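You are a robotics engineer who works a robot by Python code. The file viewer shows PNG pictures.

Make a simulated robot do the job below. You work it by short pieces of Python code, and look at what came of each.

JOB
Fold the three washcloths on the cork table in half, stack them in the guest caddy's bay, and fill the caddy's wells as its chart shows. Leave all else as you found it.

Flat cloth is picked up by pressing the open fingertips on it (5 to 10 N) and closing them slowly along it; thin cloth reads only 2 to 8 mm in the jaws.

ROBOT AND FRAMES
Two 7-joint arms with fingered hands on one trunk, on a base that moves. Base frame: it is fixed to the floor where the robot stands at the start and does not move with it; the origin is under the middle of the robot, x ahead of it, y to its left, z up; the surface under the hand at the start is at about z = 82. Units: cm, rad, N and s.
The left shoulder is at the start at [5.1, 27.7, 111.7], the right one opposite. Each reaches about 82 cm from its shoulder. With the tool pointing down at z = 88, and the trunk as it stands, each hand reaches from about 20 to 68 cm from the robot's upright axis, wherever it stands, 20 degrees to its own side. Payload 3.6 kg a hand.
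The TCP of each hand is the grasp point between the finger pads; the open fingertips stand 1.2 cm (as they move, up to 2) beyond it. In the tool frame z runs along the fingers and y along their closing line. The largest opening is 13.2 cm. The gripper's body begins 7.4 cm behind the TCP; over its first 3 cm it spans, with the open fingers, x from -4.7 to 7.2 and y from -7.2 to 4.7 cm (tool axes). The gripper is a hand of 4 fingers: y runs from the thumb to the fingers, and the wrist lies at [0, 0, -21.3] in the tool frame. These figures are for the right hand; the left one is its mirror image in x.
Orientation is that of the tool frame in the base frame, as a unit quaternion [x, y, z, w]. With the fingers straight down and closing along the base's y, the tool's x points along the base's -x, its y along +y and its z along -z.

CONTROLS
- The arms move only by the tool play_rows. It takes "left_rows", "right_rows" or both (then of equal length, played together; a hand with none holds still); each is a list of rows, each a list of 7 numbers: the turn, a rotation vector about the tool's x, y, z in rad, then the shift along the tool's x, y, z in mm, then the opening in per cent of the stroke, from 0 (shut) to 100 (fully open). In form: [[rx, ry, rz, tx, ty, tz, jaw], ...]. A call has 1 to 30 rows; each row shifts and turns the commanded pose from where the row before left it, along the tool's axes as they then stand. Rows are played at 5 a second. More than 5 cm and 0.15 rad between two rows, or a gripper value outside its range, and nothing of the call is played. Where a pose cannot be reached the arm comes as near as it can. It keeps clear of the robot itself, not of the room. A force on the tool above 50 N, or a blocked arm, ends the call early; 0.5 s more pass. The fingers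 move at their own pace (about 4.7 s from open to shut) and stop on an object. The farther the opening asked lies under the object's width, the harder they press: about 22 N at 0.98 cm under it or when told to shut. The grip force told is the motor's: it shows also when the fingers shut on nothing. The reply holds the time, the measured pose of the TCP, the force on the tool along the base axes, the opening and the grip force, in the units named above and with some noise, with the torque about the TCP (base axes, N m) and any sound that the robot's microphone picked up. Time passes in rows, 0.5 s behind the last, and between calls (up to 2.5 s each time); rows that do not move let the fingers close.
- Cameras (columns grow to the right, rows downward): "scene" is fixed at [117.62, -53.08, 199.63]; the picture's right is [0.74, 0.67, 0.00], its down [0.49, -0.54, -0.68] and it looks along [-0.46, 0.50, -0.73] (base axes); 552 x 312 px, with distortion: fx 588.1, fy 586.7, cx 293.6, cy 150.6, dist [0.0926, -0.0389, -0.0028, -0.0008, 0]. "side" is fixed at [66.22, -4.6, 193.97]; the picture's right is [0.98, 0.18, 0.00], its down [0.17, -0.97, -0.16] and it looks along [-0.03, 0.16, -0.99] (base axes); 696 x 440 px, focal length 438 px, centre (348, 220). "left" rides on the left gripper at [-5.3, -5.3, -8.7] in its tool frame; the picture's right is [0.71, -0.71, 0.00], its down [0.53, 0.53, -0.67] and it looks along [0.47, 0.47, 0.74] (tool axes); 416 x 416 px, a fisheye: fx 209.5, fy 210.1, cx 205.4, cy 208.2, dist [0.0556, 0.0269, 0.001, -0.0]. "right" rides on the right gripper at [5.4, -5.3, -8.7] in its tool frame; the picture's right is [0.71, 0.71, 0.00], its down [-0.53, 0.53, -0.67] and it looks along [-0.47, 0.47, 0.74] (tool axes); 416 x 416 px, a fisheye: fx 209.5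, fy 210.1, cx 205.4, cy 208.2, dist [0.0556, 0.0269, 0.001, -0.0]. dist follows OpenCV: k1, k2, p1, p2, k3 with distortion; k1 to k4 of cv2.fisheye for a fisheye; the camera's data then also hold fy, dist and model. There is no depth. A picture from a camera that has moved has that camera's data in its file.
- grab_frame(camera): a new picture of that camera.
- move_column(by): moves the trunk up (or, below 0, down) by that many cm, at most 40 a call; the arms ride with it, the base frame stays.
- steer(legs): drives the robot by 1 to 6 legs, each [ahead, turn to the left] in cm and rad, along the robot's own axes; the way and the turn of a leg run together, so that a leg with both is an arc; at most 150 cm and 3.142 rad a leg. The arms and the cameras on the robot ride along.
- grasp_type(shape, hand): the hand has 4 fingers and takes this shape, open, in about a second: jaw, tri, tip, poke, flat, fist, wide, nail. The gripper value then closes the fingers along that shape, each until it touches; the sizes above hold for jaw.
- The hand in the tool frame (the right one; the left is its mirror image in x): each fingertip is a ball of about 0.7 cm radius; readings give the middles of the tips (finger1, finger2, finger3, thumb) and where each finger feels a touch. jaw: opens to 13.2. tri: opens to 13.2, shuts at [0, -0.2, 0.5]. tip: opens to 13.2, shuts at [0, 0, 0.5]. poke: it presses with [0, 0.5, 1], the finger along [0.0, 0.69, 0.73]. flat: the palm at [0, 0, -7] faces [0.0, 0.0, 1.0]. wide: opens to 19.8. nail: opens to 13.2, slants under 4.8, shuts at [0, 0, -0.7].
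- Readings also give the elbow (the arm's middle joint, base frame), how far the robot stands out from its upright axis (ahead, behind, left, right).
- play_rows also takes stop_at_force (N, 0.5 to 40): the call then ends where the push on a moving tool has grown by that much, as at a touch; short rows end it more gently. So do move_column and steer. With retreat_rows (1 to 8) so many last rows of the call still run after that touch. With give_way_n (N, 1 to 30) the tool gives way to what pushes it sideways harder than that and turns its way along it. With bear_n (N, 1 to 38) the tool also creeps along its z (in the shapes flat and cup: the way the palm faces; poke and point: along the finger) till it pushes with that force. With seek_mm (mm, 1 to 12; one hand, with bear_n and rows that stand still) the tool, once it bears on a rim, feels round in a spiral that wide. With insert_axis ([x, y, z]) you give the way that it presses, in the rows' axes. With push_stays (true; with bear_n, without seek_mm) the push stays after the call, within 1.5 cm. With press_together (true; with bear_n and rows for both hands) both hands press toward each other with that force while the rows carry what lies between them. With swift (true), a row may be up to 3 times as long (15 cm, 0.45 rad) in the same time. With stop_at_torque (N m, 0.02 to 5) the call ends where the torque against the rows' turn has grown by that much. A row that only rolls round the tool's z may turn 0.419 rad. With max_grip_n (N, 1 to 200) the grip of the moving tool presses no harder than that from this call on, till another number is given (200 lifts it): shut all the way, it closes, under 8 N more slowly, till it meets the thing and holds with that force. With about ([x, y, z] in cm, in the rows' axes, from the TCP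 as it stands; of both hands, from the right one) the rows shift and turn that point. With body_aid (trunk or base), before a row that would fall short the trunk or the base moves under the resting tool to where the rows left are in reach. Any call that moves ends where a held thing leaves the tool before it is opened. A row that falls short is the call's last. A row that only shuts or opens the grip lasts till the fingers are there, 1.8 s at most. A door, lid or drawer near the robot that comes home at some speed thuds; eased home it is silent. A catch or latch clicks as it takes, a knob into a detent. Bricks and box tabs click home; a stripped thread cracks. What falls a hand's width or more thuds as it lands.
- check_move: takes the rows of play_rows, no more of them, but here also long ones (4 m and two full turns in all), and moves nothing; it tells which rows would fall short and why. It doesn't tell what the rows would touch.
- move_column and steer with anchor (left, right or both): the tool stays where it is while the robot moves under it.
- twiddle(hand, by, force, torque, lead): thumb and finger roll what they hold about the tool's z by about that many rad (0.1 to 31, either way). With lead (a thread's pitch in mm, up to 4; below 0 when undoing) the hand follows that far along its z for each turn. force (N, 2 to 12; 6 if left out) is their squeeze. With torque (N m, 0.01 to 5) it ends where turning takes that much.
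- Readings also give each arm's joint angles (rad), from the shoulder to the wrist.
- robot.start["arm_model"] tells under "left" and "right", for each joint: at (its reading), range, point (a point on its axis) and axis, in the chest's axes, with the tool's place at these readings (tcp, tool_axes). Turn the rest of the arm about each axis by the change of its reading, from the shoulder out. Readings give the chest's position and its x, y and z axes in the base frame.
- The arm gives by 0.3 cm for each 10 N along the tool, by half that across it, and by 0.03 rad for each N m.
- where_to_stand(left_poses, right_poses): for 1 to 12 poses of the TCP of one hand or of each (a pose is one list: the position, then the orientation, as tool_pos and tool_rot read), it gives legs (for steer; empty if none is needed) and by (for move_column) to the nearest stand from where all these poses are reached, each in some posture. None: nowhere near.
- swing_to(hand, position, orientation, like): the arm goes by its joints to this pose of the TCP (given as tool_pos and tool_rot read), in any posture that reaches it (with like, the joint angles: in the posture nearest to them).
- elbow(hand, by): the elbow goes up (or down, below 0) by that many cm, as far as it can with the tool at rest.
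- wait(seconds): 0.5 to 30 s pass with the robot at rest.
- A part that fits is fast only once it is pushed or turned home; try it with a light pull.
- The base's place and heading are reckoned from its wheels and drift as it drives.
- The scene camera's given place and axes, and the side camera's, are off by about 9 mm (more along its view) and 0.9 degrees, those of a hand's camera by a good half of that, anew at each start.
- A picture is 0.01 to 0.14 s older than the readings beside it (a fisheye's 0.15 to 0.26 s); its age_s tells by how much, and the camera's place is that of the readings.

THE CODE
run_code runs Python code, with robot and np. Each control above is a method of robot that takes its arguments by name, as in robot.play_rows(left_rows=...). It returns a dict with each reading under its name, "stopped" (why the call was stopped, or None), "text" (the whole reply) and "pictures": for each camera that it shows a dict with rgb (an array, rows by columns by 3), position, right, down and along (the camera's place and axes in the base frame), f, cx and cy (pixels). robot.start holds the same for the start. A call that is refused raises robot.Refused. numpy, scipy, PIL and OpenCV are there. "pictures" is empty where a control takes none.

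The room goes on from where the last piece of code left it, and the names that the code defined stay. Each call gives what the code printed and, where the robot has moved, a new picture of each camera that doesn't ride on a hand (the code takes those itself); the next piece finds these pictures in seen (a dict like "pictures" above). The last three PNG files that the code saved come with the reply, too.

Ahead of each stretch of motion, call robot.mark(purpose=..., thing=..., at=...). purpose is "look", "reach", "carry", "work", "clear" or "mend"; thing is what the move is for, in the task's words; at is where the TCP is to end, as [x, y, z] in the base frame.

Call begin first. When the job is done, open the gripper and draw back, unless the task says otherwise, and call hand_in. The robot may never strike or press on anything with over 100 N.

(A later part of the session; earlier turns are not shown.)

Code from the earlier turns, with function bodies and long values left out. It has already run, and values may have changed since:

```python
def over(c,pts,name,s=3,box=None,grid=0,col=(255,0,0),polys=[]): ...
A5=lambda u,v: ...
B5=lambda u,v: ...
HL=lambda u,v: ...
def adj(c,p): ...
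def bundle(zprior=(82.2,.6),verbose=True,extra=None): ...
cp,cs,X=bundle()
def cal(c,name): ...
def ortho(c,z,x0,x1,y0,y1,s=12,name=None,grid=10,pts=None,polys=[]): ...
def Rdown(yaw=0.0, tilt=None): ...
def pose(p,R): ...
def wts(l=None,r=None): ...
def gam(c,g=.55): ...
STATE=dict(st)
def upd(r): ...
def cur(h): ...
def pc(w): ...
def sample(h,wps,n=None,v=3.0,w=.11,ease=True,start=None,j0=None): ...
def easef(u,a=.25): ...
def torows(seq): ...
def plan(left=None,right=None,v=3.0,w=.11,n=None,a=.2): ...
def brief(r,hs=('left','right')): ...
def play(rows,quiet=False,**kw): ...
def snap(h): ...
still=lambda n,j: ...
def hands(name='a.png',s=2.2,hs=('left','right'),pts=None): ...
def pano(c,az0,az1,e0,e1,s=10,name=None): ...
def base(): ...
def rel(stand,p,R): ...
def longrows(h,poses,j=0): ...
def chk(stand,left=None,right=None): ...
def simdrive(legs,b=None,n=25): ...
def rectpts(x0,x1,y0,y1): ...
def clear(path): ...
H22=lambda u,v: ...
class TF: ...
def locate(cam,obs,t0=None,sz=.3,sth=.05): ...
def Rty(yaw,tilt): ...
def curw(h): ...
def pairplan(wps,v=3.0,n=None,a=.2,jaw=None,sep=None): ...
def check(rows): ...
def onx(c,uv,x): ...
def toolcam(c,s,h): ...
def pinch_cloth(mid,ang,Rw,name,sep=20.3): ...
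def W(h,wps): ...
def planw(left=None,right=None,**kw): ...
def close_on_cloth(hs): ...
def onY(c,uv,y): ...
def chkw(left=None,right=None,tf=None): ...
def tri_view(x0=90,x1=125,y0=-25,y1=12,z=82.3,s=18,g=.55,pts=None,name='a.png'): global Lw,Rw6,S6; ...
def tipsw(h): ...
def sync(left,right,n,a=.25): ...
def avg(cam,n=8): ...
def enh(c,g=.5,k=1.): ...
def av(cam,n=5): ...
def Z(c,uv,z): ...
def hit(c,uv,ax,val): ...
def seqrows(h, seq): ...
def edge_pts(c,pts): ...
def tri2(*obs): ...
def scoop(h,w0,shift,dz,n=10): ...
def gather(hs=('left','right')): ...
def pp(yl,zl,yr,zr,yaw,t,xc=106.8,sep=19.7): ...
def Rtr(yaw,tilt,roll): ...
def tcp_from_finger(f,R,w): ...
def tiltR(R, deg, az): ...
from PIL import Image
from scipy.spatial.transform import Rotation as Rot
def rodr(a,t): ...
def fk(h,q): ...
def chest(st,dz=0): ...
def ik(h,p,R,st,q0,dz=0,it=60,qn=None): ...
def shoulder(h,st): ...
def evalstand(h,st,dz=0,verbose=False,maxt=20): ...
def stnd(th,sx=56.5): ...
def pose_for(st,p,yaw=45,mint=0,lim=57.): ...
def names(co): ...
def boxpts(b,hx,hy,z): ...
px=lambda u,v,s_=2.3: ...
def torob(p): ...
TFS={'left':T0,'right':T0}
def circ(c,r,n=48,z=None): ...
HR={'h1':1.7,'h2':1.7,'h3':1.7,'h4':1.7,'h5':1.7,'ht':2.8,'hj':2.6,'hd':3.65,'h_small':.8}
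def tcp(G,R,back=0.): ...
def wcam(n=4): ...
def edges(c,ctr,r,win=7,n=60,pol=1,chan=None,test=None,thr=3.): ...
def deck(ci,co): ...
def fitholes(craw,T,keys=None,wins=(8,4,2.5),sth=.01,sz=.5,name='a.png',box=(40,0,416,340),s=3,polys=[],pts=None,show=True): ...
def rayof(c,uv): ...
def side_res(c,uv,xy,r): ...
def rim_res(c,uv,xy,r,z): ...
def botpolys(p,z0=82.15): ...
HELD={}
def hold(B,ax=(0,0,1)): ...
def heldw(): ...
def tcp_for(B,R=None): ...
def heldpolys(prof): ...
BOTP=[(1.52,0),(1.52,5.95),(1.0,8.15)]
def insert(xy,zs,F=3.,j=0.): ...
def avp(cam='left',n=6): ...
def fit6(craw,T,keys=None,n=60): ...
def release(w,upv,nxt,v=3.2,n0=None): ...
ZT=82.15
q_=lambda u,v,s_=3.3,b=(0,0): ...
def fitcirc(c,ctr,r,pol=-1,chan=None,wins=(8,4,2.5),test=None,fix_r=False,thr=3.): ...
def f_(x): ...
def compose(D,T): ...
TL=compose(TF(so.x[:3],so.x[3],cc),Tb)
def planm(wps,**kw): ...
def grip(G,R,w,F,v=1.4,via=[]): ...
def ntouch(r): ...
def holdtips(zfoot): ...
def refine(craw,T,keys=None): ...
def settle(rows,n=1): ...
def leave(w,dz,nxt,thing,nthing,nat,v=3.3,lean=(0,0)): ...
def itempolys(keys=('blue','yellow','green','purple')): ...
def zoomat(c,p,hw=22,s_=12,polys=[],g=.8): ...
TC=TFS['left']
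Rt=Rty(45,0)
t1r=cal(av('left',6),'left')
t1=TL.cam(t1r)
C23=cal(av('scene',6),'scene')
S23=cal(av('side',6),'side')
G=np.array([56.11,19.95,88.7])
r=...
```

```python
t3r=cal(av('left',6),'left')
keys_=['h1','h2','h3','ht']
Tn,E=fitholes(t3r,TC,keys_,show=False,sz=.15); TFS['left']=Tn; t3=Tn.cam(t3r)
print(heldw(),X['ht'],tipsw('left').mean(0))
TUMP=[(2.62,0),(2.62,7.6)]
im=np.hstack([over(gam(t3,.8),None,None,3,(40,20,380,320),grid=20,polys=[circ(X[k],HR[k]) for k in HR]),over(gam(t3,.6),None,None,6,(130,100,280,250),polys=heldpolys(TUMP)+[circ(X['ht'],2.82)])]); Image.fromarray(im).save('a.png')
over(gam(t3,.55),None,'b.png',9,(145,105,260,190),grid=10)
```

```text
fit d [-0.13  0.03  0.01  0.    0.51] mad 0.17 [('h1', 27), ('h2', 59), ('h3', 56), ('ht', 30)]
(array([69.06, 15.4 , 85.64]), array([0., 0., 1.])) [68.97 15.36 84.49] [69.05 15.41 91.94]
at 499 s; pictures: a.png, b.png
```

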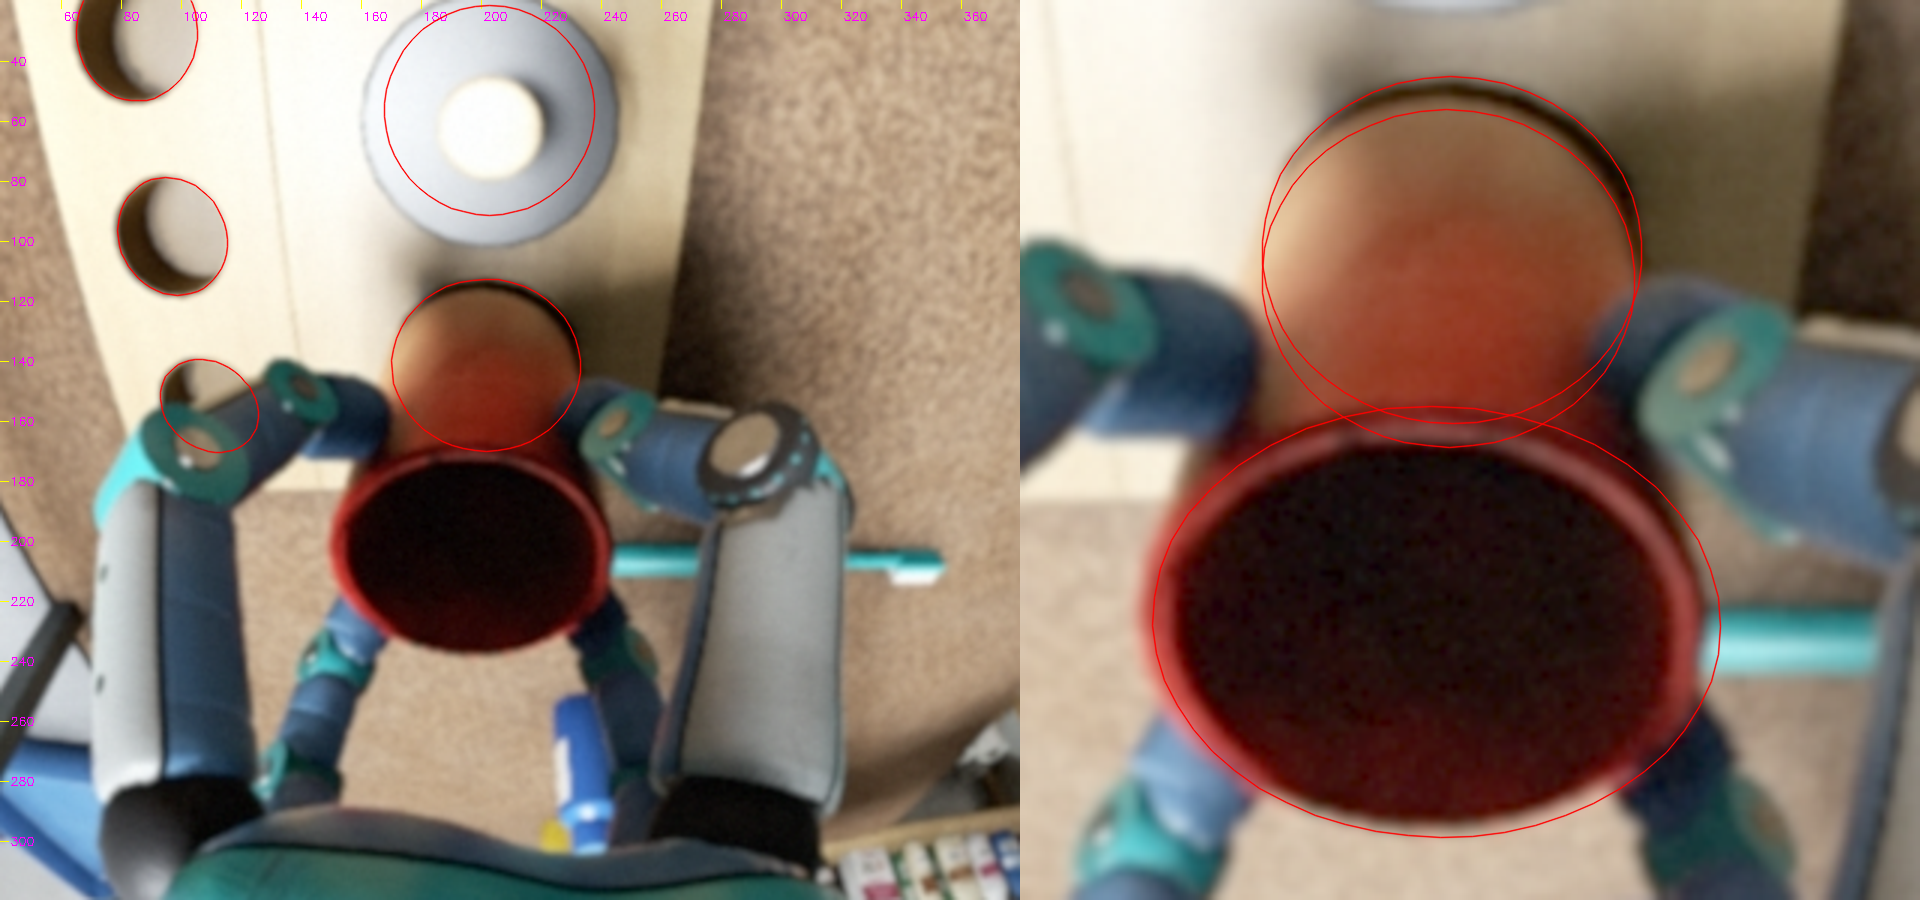

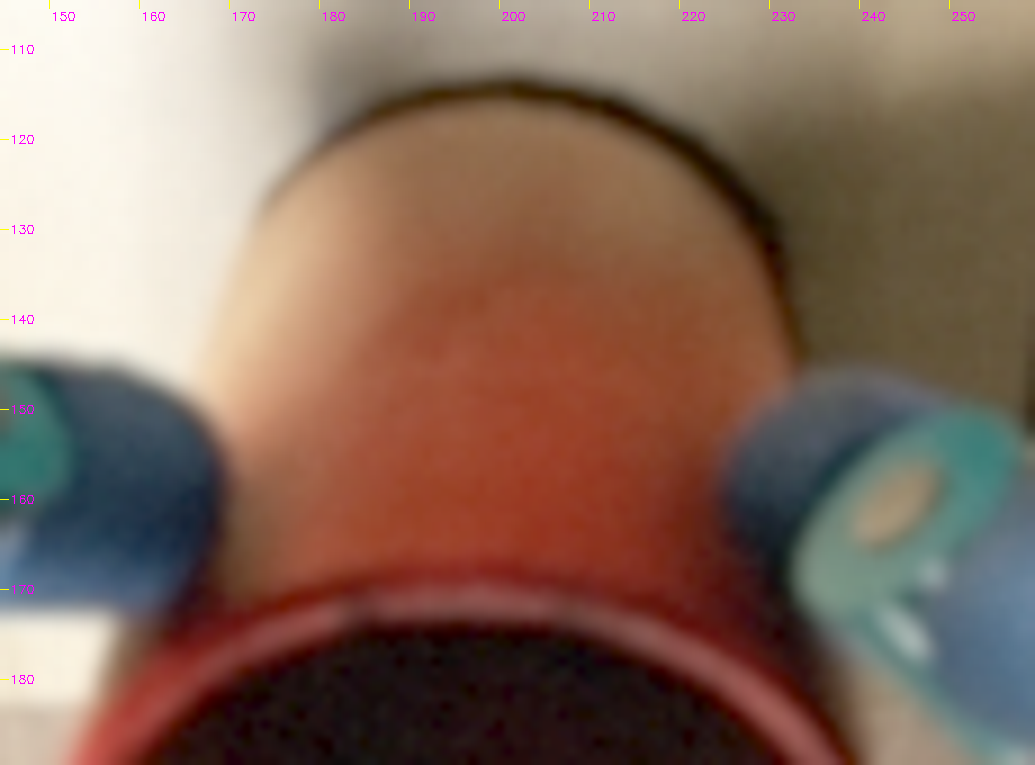

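```python
def reright(B,ax):
    ax=np.array(ax,float)/np.linalg.norm(ax); hold(B,ax); rv=np.cross(ax,[0,0,1]); HELD['R']=Rot.from_rotvec(rv)*HELD['R']
ax_=np.array([-.038,.012,1]); B_=np.array([69.28,15.41,85.62])
hold(B_,ax_)
over(gam(t3,.6),None,'a.png',6,(130,100,280,250),polys=heldpolys([(2.6,0),(2.6,7.55)])+[circ(X['ht'],2.78)])
reright(B_,ax_)
r=insert([69.02,15.36],[85.5,85.3,85.05,84.8,84.5,84.15,83.8,83.5,83.25,83.05,82.9,82.75,82.6,82.45],F=3.5)
```

```text
t 500.7 stopped stopped in row 5 (left hand): the force on the tool changed by as much as was asked; the commanded pose now lies on the row's line, as far along as the tool got F [0.6, -0.2, 1.8] w 4.79 foot [69.   15.31 85.22] [('left_touch', [[-2.68, 0.15, 0.51], [0.09, 2.78, 0.49], [2.71, 0.08, 0.47], [0.04, -2.6, 0.44]]), ('stopped in row 5 (left hand)', "the force on the tool changed by as much as was asked; the commanded pose now lies on the row's line, as far along as the tool got")]
at 501 s; pictures: scene, side, a.png
```

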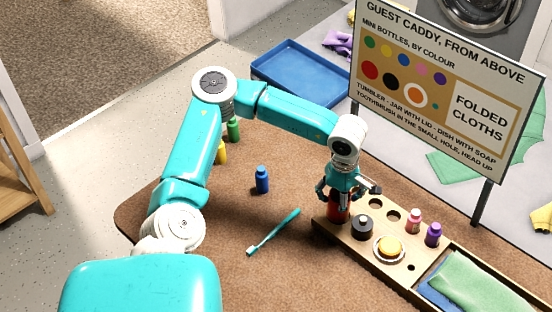

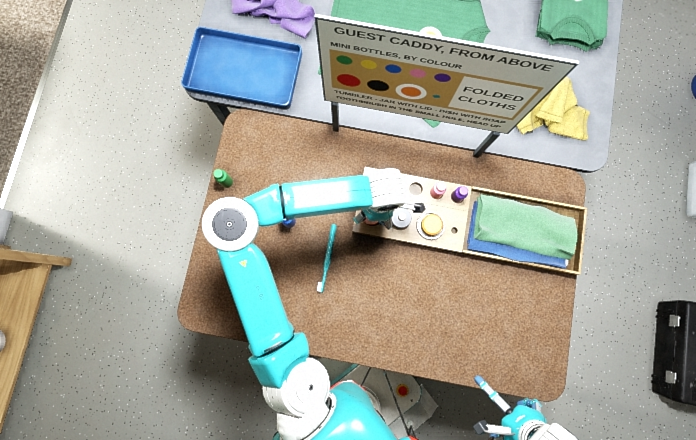

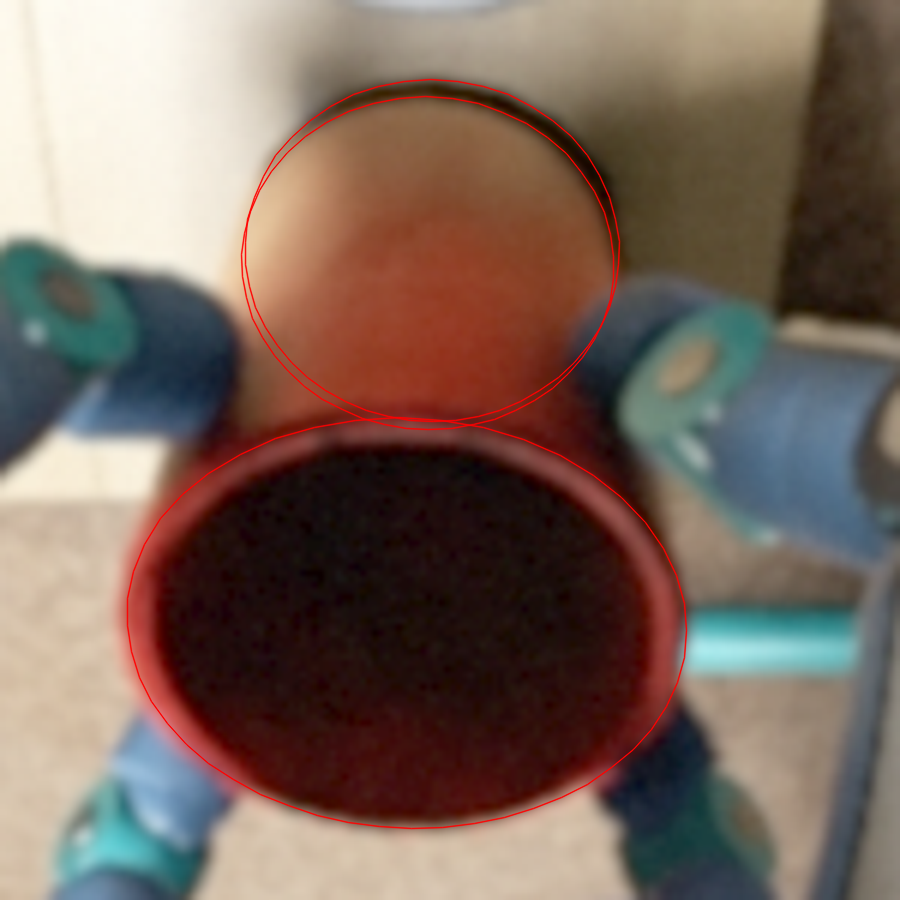

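```python
t4r=cal(av('left',6),'left')
Tn,E=fitholes(t4r,Tn,keys_,show=False,sz=.15); TFS['left']=Tn; t4=Tn.cam(t4r)
print(heldw(),X['ht'],tipsw('left').mean(0),r['left_wrist_torque'])
im=np.hstack([over(gam(t4,.55),None,None,7,(135,105,270,250),grid=10),over(gam(t4,.55),None,None,7,(135,105,270,250),polys=heldpolys([(2.6,0),(2.6,7.55)])+[circ(X['ht'],2.78)])]); Image.fromarray(im).save('a.png')
C24=cal(av('scene',8),'scene')
Image.fromarray(zoomat(C24,[69,15.36,86],hw=24,s_=16,g=.8)).save('b.png')
```

```text
fit d [ 0.04  0.04 -0.03 -0.    0.47] mad 0.21 [('h1', 28), ('h2', 59), ('h3', 35), ('ht', 29)]
(array([69.04, 15.35, 85.19]), array([ 0., -0.,  1.])) [68.97 15.36 84.49] [69.07 15.27 91.51] [0.01, 0.02, 0.02]
at 501 s; pictures: a.png, b.png
```

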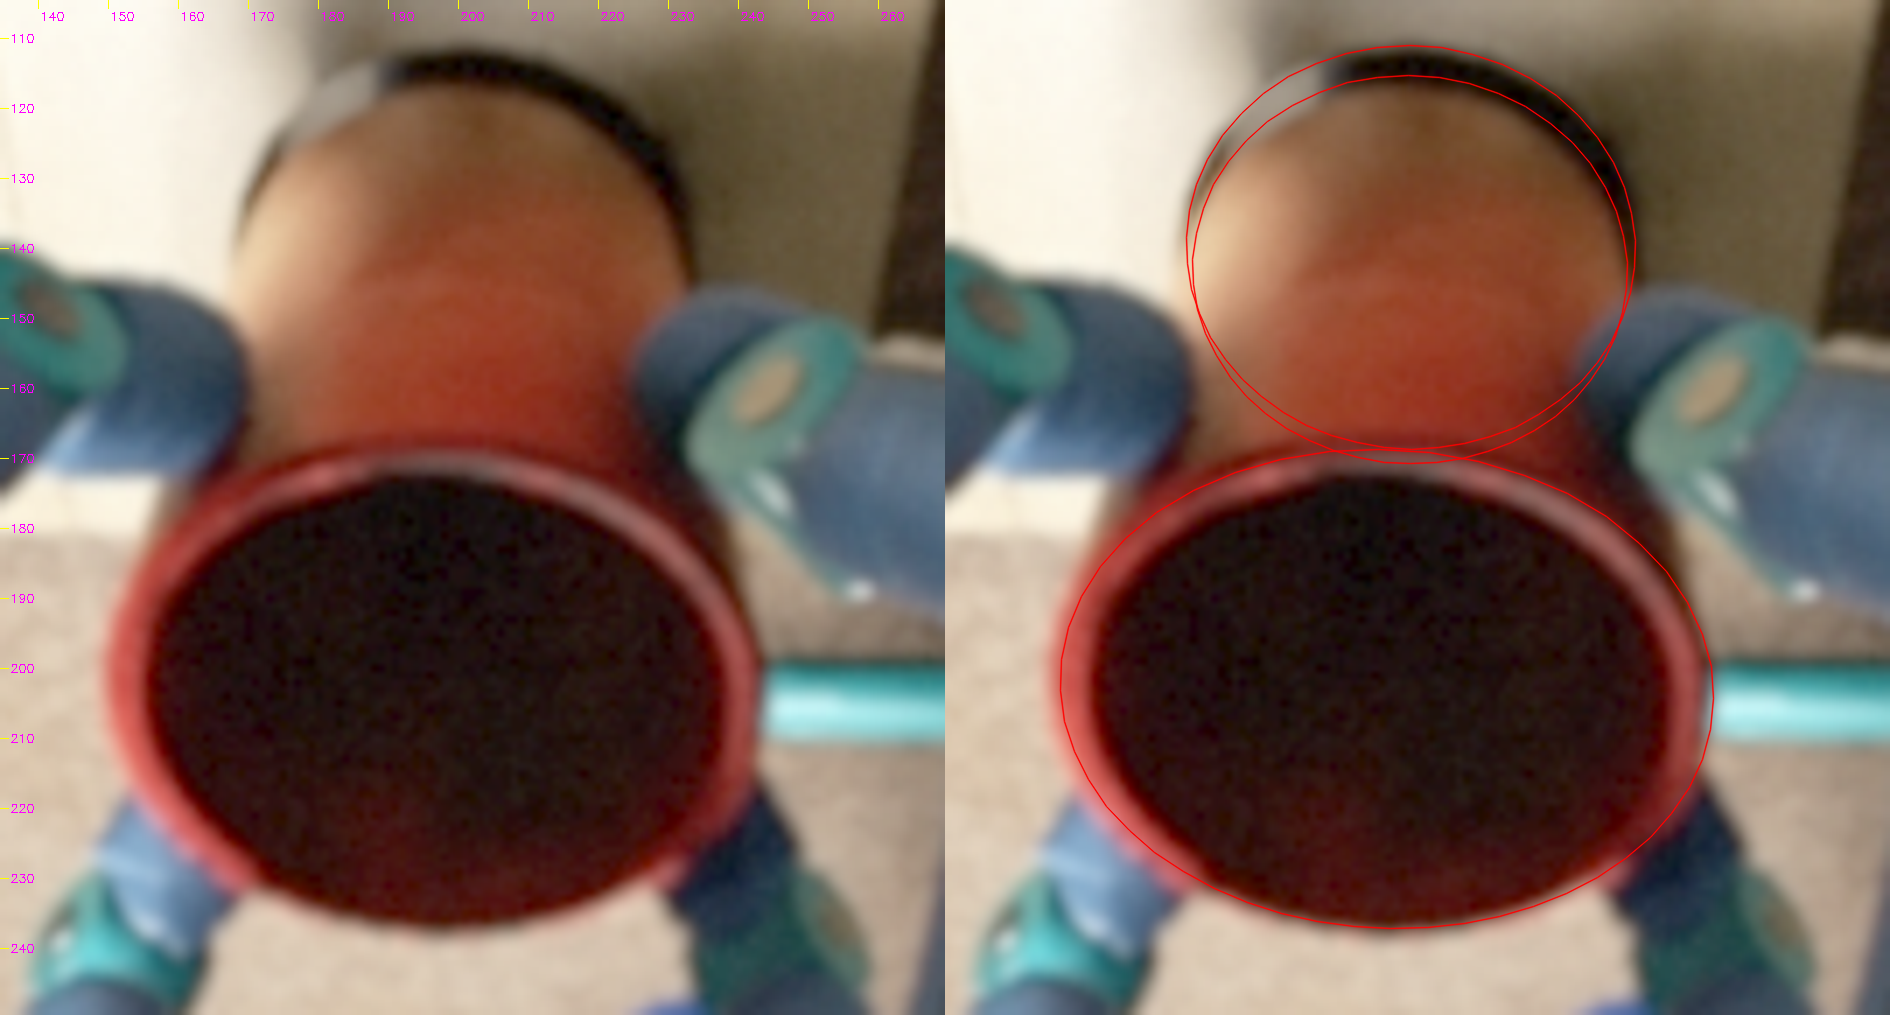

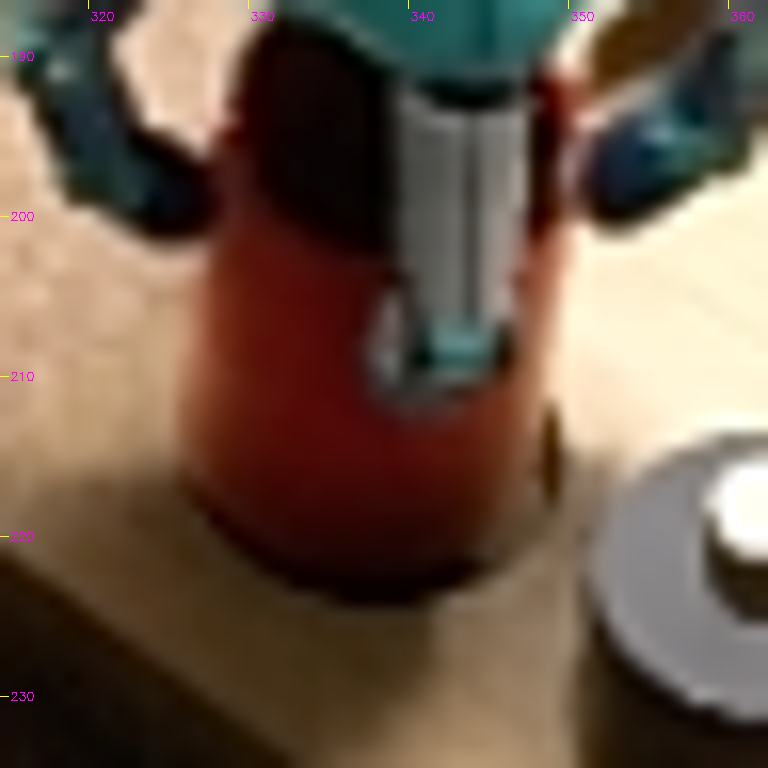

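```python
f0=heldw()[0]; R=HELD['R']; tx=f0[:2]+[.25,.0]
seq=[(tcp_for([*(f0[:2]+[.1,0]),f0[2]+.1]),R,0.),(tcp_for([*tx,f0[2]+.08]),R,0.)]+[(tcp_for([*tx,f0[2]-d]),R,0.) for d in(.15,.4,.7,1.05,1.4,1.65,1.85,2.0,2.15,2.3,2.45,2.6)]
r=play({'left_rows':seqrows('left',seq)},stop_at_force=4); print(heldw())
```

```text
t 503.8 stopped: stopped in row 13 (left hand): the force on the tool changed by as much as was asked; the commanded pose now lies on the row's line, as far along as the tool got
  left pos [68.53, 16.62, 89.97] rot [-0.39, 0.921, 0.01, -0.015] F [0.0, 0.1, 1.9] w 4.87 gf 8.0 elb [43.5, 4.2, 116.31]
  + left_touch [[-2.73, 0.14, 0.48], [-0.02, 2.91, 0.5], [2.71, 0.09, 0.46], [0.0, -2.53, 0.49]]
  + left joints allow a turn about the tool's z of [1.745, -4.014]
  + stopped in row 13 (left hand) the force on the tool changed by as much as was asked; the commanded pose now lies on the row's line, as far along as the tool got
(array([69.23, 15.31, 83.17]), array([-0.,  0.,  1.]))
at 504 s; pictures: scene, side
```

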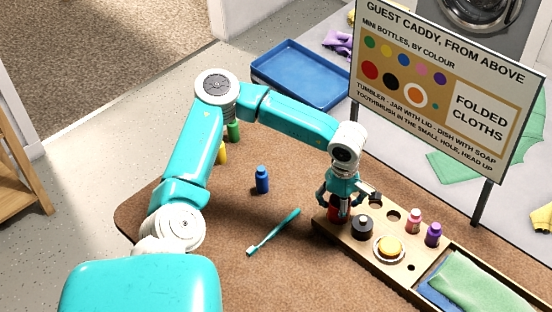

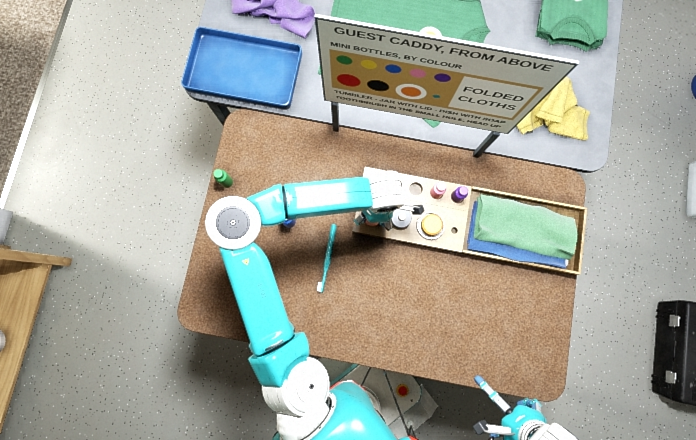

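```python
TC=TFS['left']
r=leave(6.6,3.2,[(TL,np.r_[X['blue'][:2]+[3,.7],93.3],Rt,pc(5.2)),(TL,np.r_[X['blue'][:2],92.8],Rt,pc(5.2))],'red tumbler','blue bottle',TL.o(np.r_[X['blue'][:2],88]),v=3.0)
TFS['left']=TL
```

```text
opened 6.51 None [0.2, 0.2, 0.1] None []
12 rows
['every row is in reach']
t 507.5 stopped: None
  left pos [47.51, 11.45, 92.91] rot [-0.386, 0.923, 0.005, 0.003] F [0.1, 0.0, 0.3] w 5.14 gf 0.0 elb [34.99, -11.59, 127.18]
  + left joints allow a turn about the tool's z of [1.222, -5.061]
at 508 s; pictures: scene, side
```

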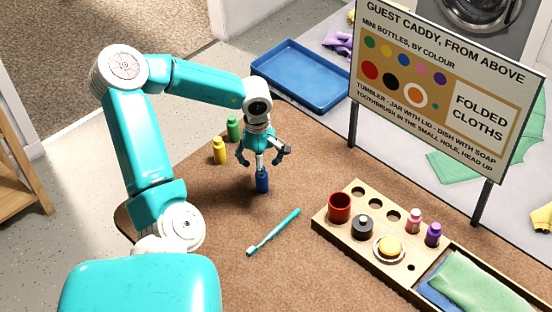

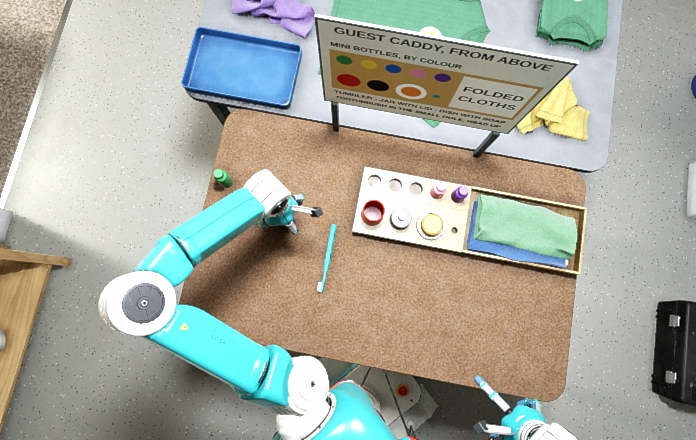

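```python
def lookbottle(k,chan,name='a.png'):
    cr=cal(av('left',6),'left'); c=TL.cam(cr); p=X[k]
    im=np.hstack([over(gam(c,.8),None,None,7,(150,100,250,200),grid=10),over(gam(c,.8),None,None,7,(150,100,250,200),polys=itempolys((k,))[:-2])]); Image.fromarray(im).save(name)
    print(curw('left')[0],STATE['left_joint angles']); return c
b1=lookbottle('blue',[-1,0,1])
over(gam(b1,.8),None,'b.png',3,(0,0,416,320),grid=20,polys=itempolys(('yellow','green'))[:-2],pts=[X['tb_end'],X['tb_head']]);
```

```text
[48.08 10.51 92.77] [0.937, 2.365, -1.388, 2.073, -1.155, 1.059, -1.744]
Traceback (most recent call last):
  File "code216", line 6, in <module>
    over(gam(b1,.8),None,'b.png',3,(0,0,416,320),grid=20,polys=itempolys(('yellow','green'))[:-2],pts=[X['tb_end'],X['tb_head']]);
    ~~~~^^^^^^^^^^^^^^^^^^^^^^^^^^^^^^^^^^^^^^^^^^^^^^^^^^^^^^^^^^^^^^^^^^^^^^^^^^^^^^^^^^^^^^^^^^^^^^^^^^^^^^^^^^^^^^^^^^^^^^^^^
TypeError: over() got multiple values for argument 'pts'
at 508 s; pictures: a.png
```

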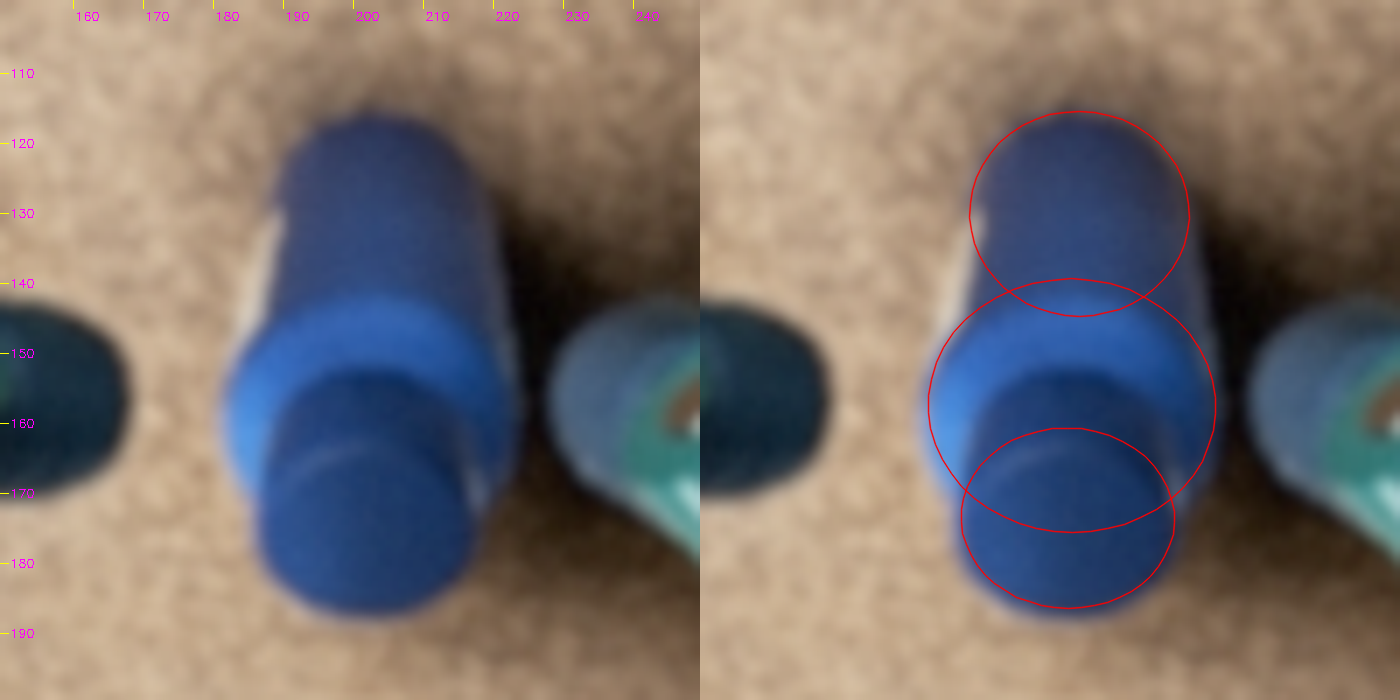

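```python
def bottle(k,xy,R,hole,mid,zg=87.55,Rn=None,label=''):
    Rn=Rn or Rty(44,0)
    r=grip(np.r_[xy,zg],R,4.8,7,v=1.3)
    if r['stopped'] or ntouch(r)!=4 or not 2.3<r['left_gripper_width']<3.1: print('CHECK GRIP'); return r
    holdtips(82.45); HELD['ax']=np.array([0,0,-1.])
    wps=[(TL,tcp_for([xy[0]+.5,xy[1]+.2,84.8],R),R,0)]+[(T,tcp_for(p,R if T is TL else Rn),R if T is TL else Rn,0) for T,p in mid]+[(TC,tcp_for([X[hole][0]+.1,X[hole][1],85.7],Rn),Rn,0)]
    rows=settle(planm(wps,v=3.0)); HELD['R']=Rn; print(len(rows['left_rows']))
    if check(rows):
        robot.mark(purpose='carry',thing=label,at=[float(x) for x in TC.o(tcp_for([*X[hole][:2],83]))])
        r=play(rows); TFS['left']=TC
    return r
def lookwell(hole,keys):
    cr=cal(av('left',6),'left')
    Tn,E=fitholes(cr,TFS['left'],keys,show=False,sz=.1,sth=.005); TFS['left']=Tn; c=Tn.cam(cr)
    print(heldw(),X[hole],tipsw('left').mean(0))
    im=np.hstack([over(gam(c,.8),None,None,3,(40,0,400,300),grid=20,polys=[circ(X[k],HR[k]) for k in HR]),over(gam(c,.6),None,None,6,(140,100,270,250),polys=heldpolys(BOTP)+[circ(X[hole],1.72)])]); Image.fromarray(im).save('a.png'); return c
r=bottle('blue',np.array([48.22,10.43]),Rt,'h3',[(TL,[55,17,87.6]),(TC,[67,23.6,88]),(TC,[77,24.1,87.4])],label='blue bottle to the third well')
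```

```text
t 510.1 stopped None w 2.76 gf 7.2 F [0.0, -0.1, 0.0] touch [[-1.58, -0.04, 0.55], [0.02, 1.58, 0.49], [1.59, 0.0, 0.52], [0.03, -1.57, 0.54]] tips [[-2.03, 0.03, 0.46], [-0.09, 2.03, 0.55], [1.96, 0.01, 0.5], [-0.04, -2.03, 0.44]]
held at [48.3  10.43 87.62] [-0.07  0.01  5.65]
17
['every row is in reach']
t 513.7 stopped: None
  left pos [78.18, 25.5, 91.28] rot [-0.379, 0.926, -0.004, 0.0] F [0.2, 0.0, -0.4] w 2.8 gf 6.7 elb [54.4, 8.79, 112.91]
  + left_touch [[-1.56, -0.01, 0.54], [0.08, 1.63, 0.54], [1.55, 0.0, 0.48], [0.0, -1.5, 0.56]]
  + left joints allow a turn about the tool's z of [1.571, -4.189]
at 514 s; pictures: scene, side
```

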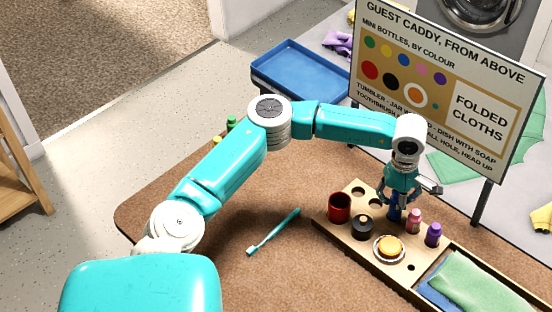

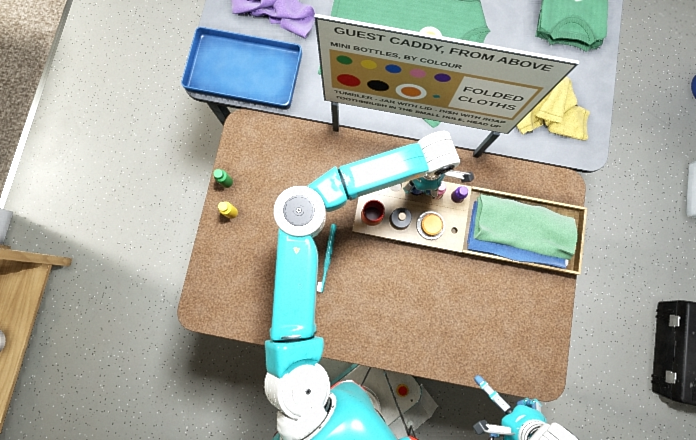

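```python
c_=lookwell('h3',['h1','h2','h3','h_small'])
```

```text
fit d [ 0.09  0.05 -0.04  0.01  0.51] mad 0.08 [('h3', 12), ('h_small', 41)]
(array([79.22, 24.06, 85.6 ]), array([-0.  ,  0.01,  1.  ])) [79.   24.08 84.49] [79.18 24.09 90.77]
at 514 s; pictures: a.png
```

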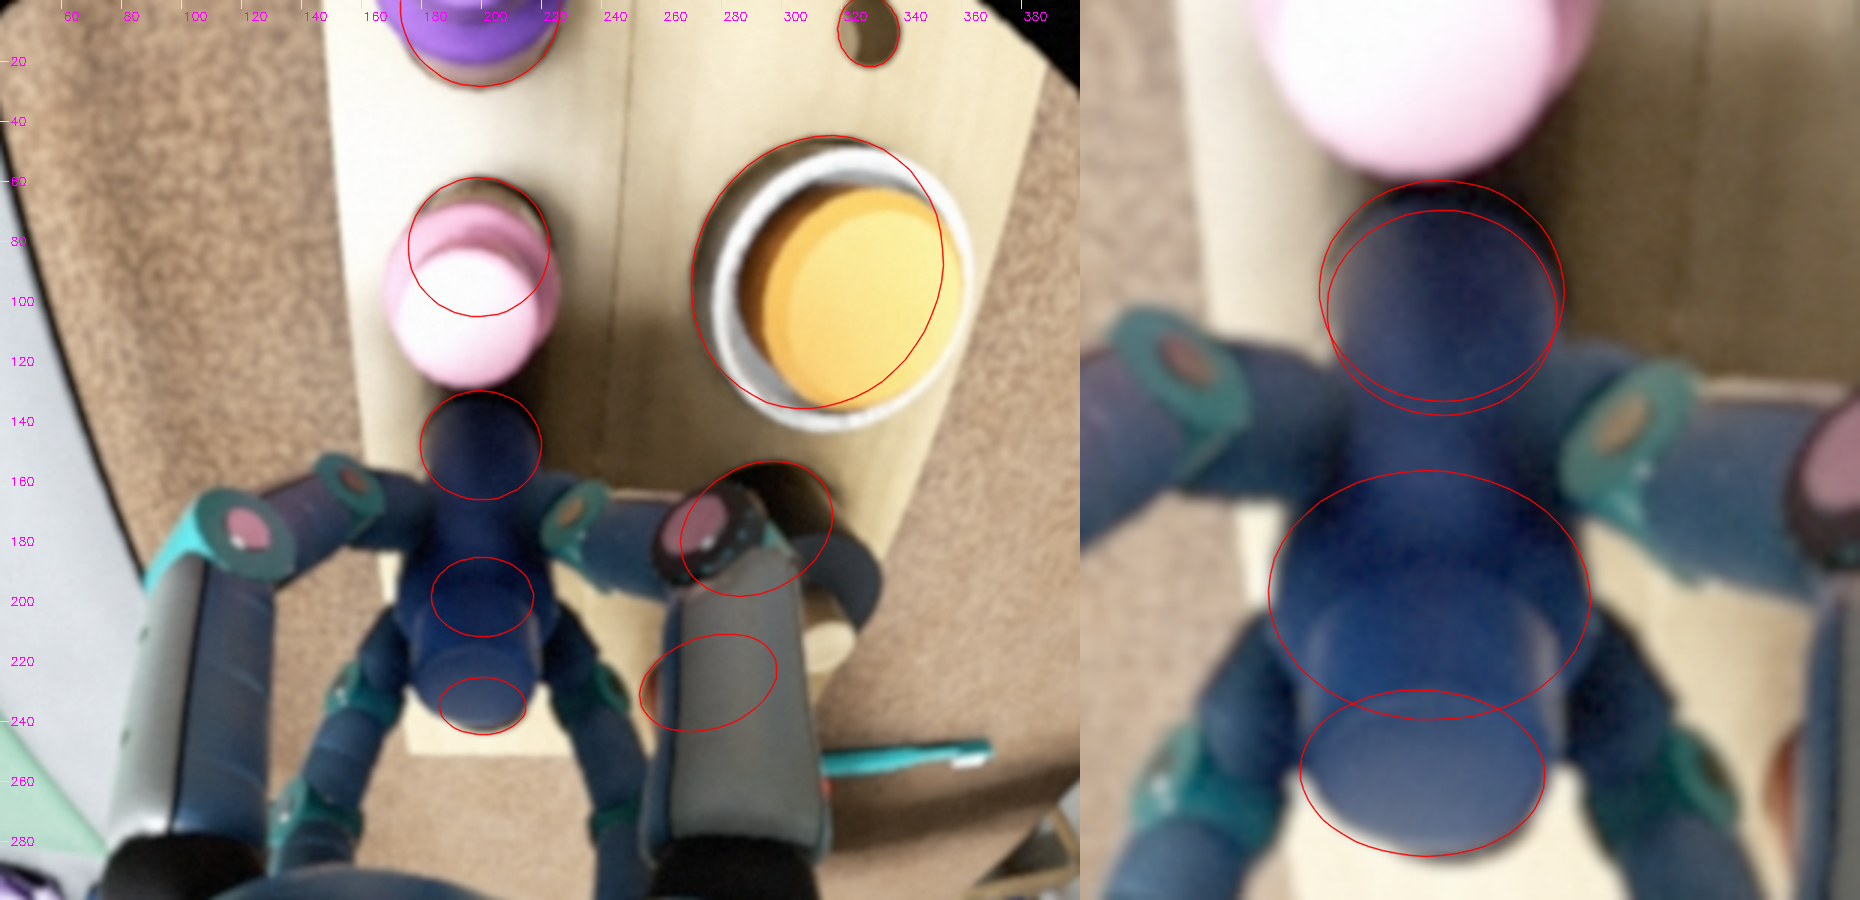

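```python
ZS=[85.4,85.15,84.9,84.6,84.25,83.85,83.5,83.25,83.05,82.9,82.75,82.6,82.45]
r=insert([79.09,24.09],ZS,F=3.5)
Ry=Rty(62,0)
if r['stopped'] and heldw()[0][2]<83.5:
    TC=TFS['left']
    r=leave(4.4,5.0,[(TC,(71,22,94.2),Rty(47,0),pc(4.6)),(TL,np.r_[X['yellow'][:2]+[5,1.5],93.4],Ry,pc(5.2)),(TL,np.r_[X['yellow'][:2],92.8],Ry,pc(5.2))],'blue bottle','yellow bottle',TL.o(np.r_[X['yellow'][:2],88]),v=3.4)
    TFS['left']=TL
```

```text
t 516.6 stopped stopped in row 12 (left hand): the force on the tool changed by as much as was asked; the commanded pose now lies on the row's line, as far along as the tool got F [0.0, 0.0, 0.5] w 2.83 foot [79.07 24.12 83.11] [('left_touch', [[-1.55, 0.01, 0.52], [-0.02, 1.64, 0.45], [1.57, -0.01, 0.45], [0.03, -1.54, 0.52]]), ('stopped in row 12 (left hand)', "the force on the tool changed by as much as was asked; the commanded pose now lies on the row's line, as far along as the tool got")]
opened 4.3 None [0.0, 0.0, 0.2] None []
21 rows
['every row is in reach']
t 522.1 stopped: None
  left pos [31.93, 11.17, 92.81] rot [-0.515, 0.857, 0.002, 0.002] F [0.1, 0.0, 0.2] w 5.18 gf 0.0 elb [34.1, -14.71, 127.39]
  + left joints allow a turn about the tool's z of [1.047, -5.934]
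at 522 s; pictures: scene, side
```

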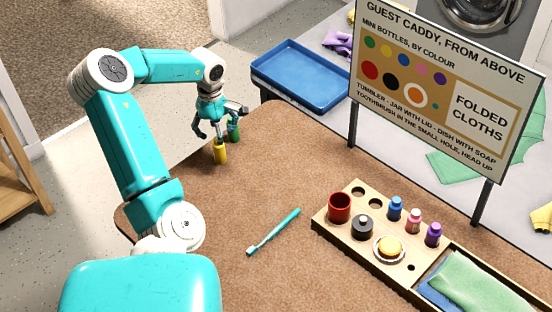

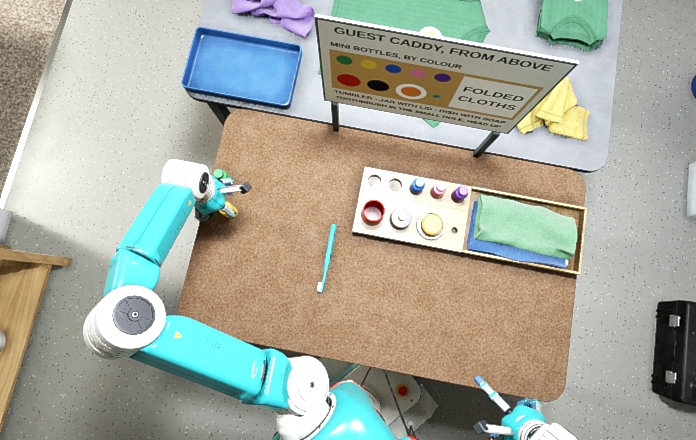

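```python
y1=lookbottle('yellow',None)
q=np.array(STATE['left_joint angles'])
chkw(left=[(tcp(np.r_[X['yellow'][:2],87.55],Ry),Ry),((40,14,93),Ry),((65,24,93.5),Rty(44,0))])
```

```text
[32.5  10.34 92.67] [0.969, 2.463, -1.71, 1.733, -0.96, 1.035, -2.053]
   ['every row is in reach']
at 522 s; pictures: scene, side, a.png
```

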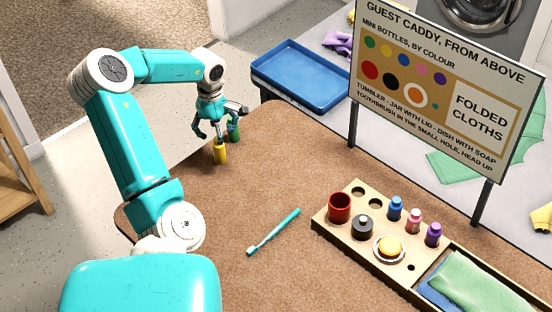

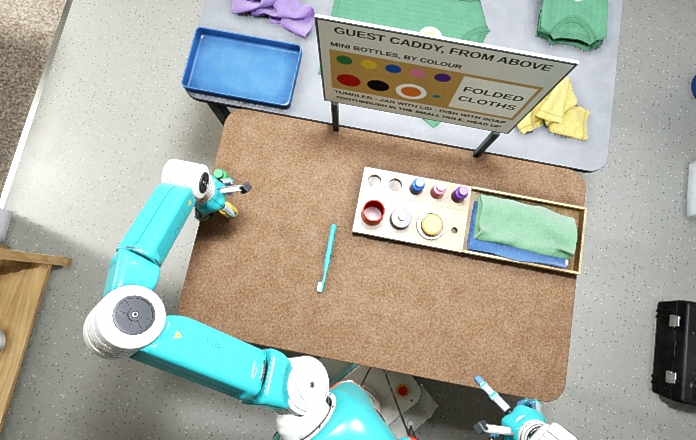

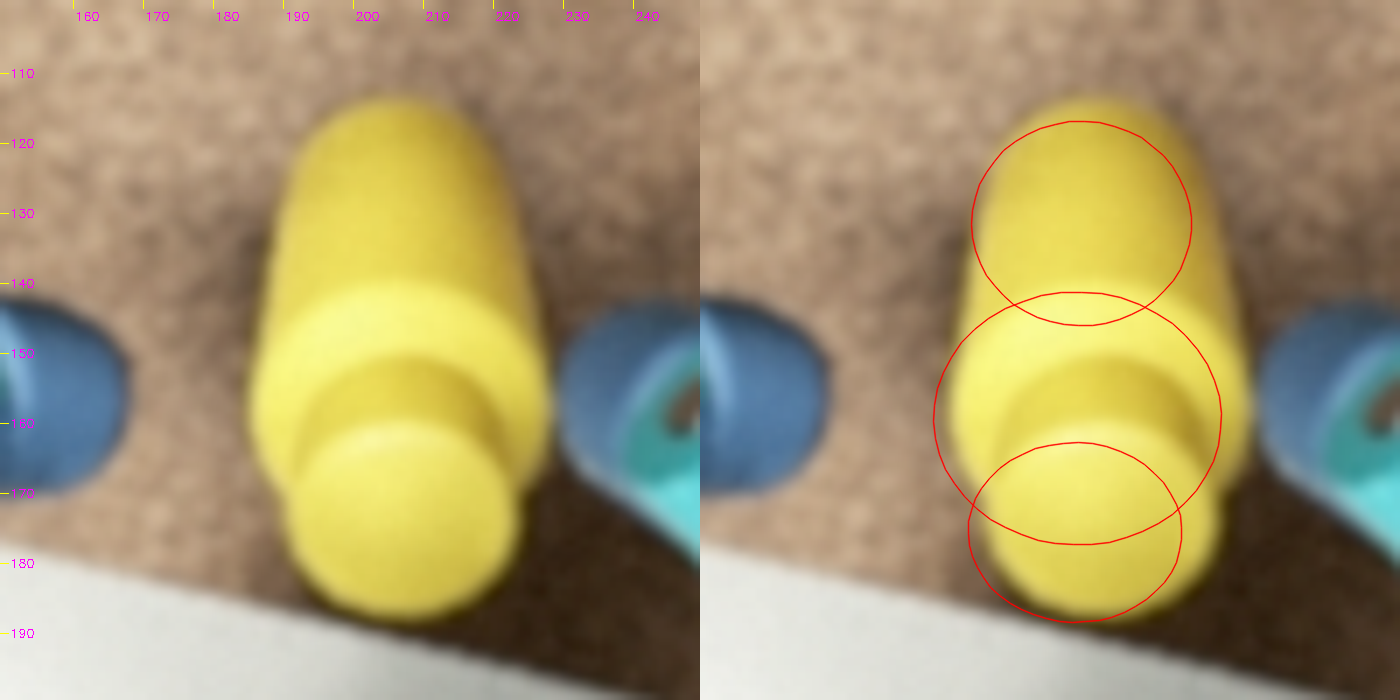

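```python
print('blue ref',Z(b1,(202,175.3),90.55))
py=Z(y1,(207,173.8),90.55); d_=np.array(y1['position'])[:2]-py[:2]; xy=py[:2]+.08*d_/np.linalg.norm(d_); print(py,xy)
r=bottle('yellow',xy,Ry,'h2',[(TL,[41,14.5,87.4]),(TC,[60,22.8,88.3]),(TC,[71.3,24.2,87.5])],label='yellow bottle to the second well')
```

```text
blue ref [48.22 10.43 90.55]
[32.93 10.07 90.55] [33.   10.09]
t 525.0 stopped None w 2.8 gf 7.1 F [0.1, -0.1, 0.2] touch [[-1.49, 0.03, 0.48], [0.03, 1.58, 0.5], [1.61, -0.02, 0.57], [-0.01, -1.53, 0.52]] tips [[-2.01, -0.02, 0.45], [0.03, 2.13, 0.56], [2.05, -0.03, 0.52], [-0.03, -1.84, 0.55]]
held at [32.92 10.15 87.52] [0.03 0.05 5.59]
21
['every row is in reach']
t 530.0 stopped: None
  left pos [72.59, 25.7, 91.3] rot [-0.376, 0.926, -0.003, -0.002] F [0.2, -0.1, -0.5] w 2.73 gf 6.7 elb [50.11, 7.6, 114.19]
  + left_touch [[-1.46, 0.11, 0.54], [-0.02, 1.62, 0.48], [1.58, -0.02, 0.57], [-0.03, -1.52, 0.5]]
  + left joints allow a turn about the tool's z of [1.571, -4.363]
at 530 s; pictures: scene, side
```

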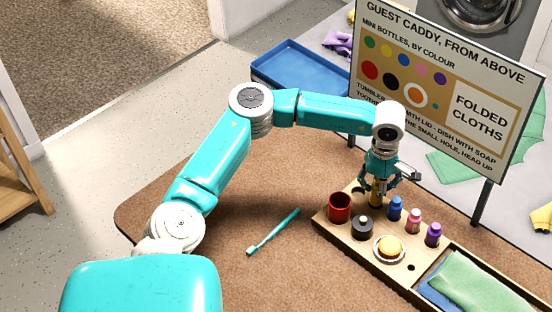

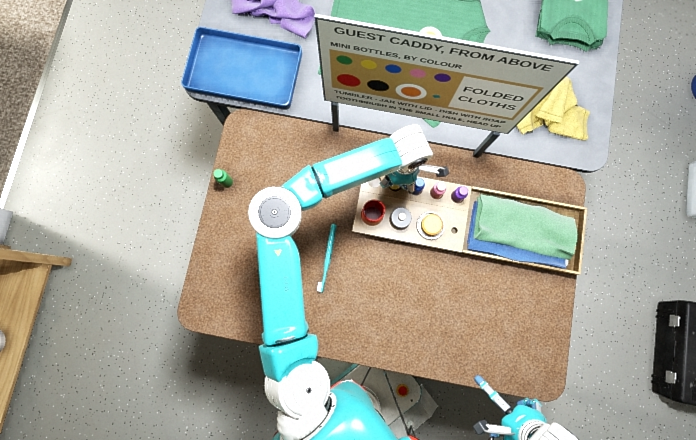

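```python
c_=lookwell('h2',['h1','h2','h_small'])
```

```text
fit d [-0.7   0.23 -1.76 -0.    0.1 ] mad 0.69 [('h1', 16), ('h2', 14)]
(array([72.8 , 24.47, 83.92]), array([0.  , 0.01, 1.  ])) [73.52 24.17 84.5 ] [72.82 24.53 88.99]
at 530 s; pictures: a.png
```

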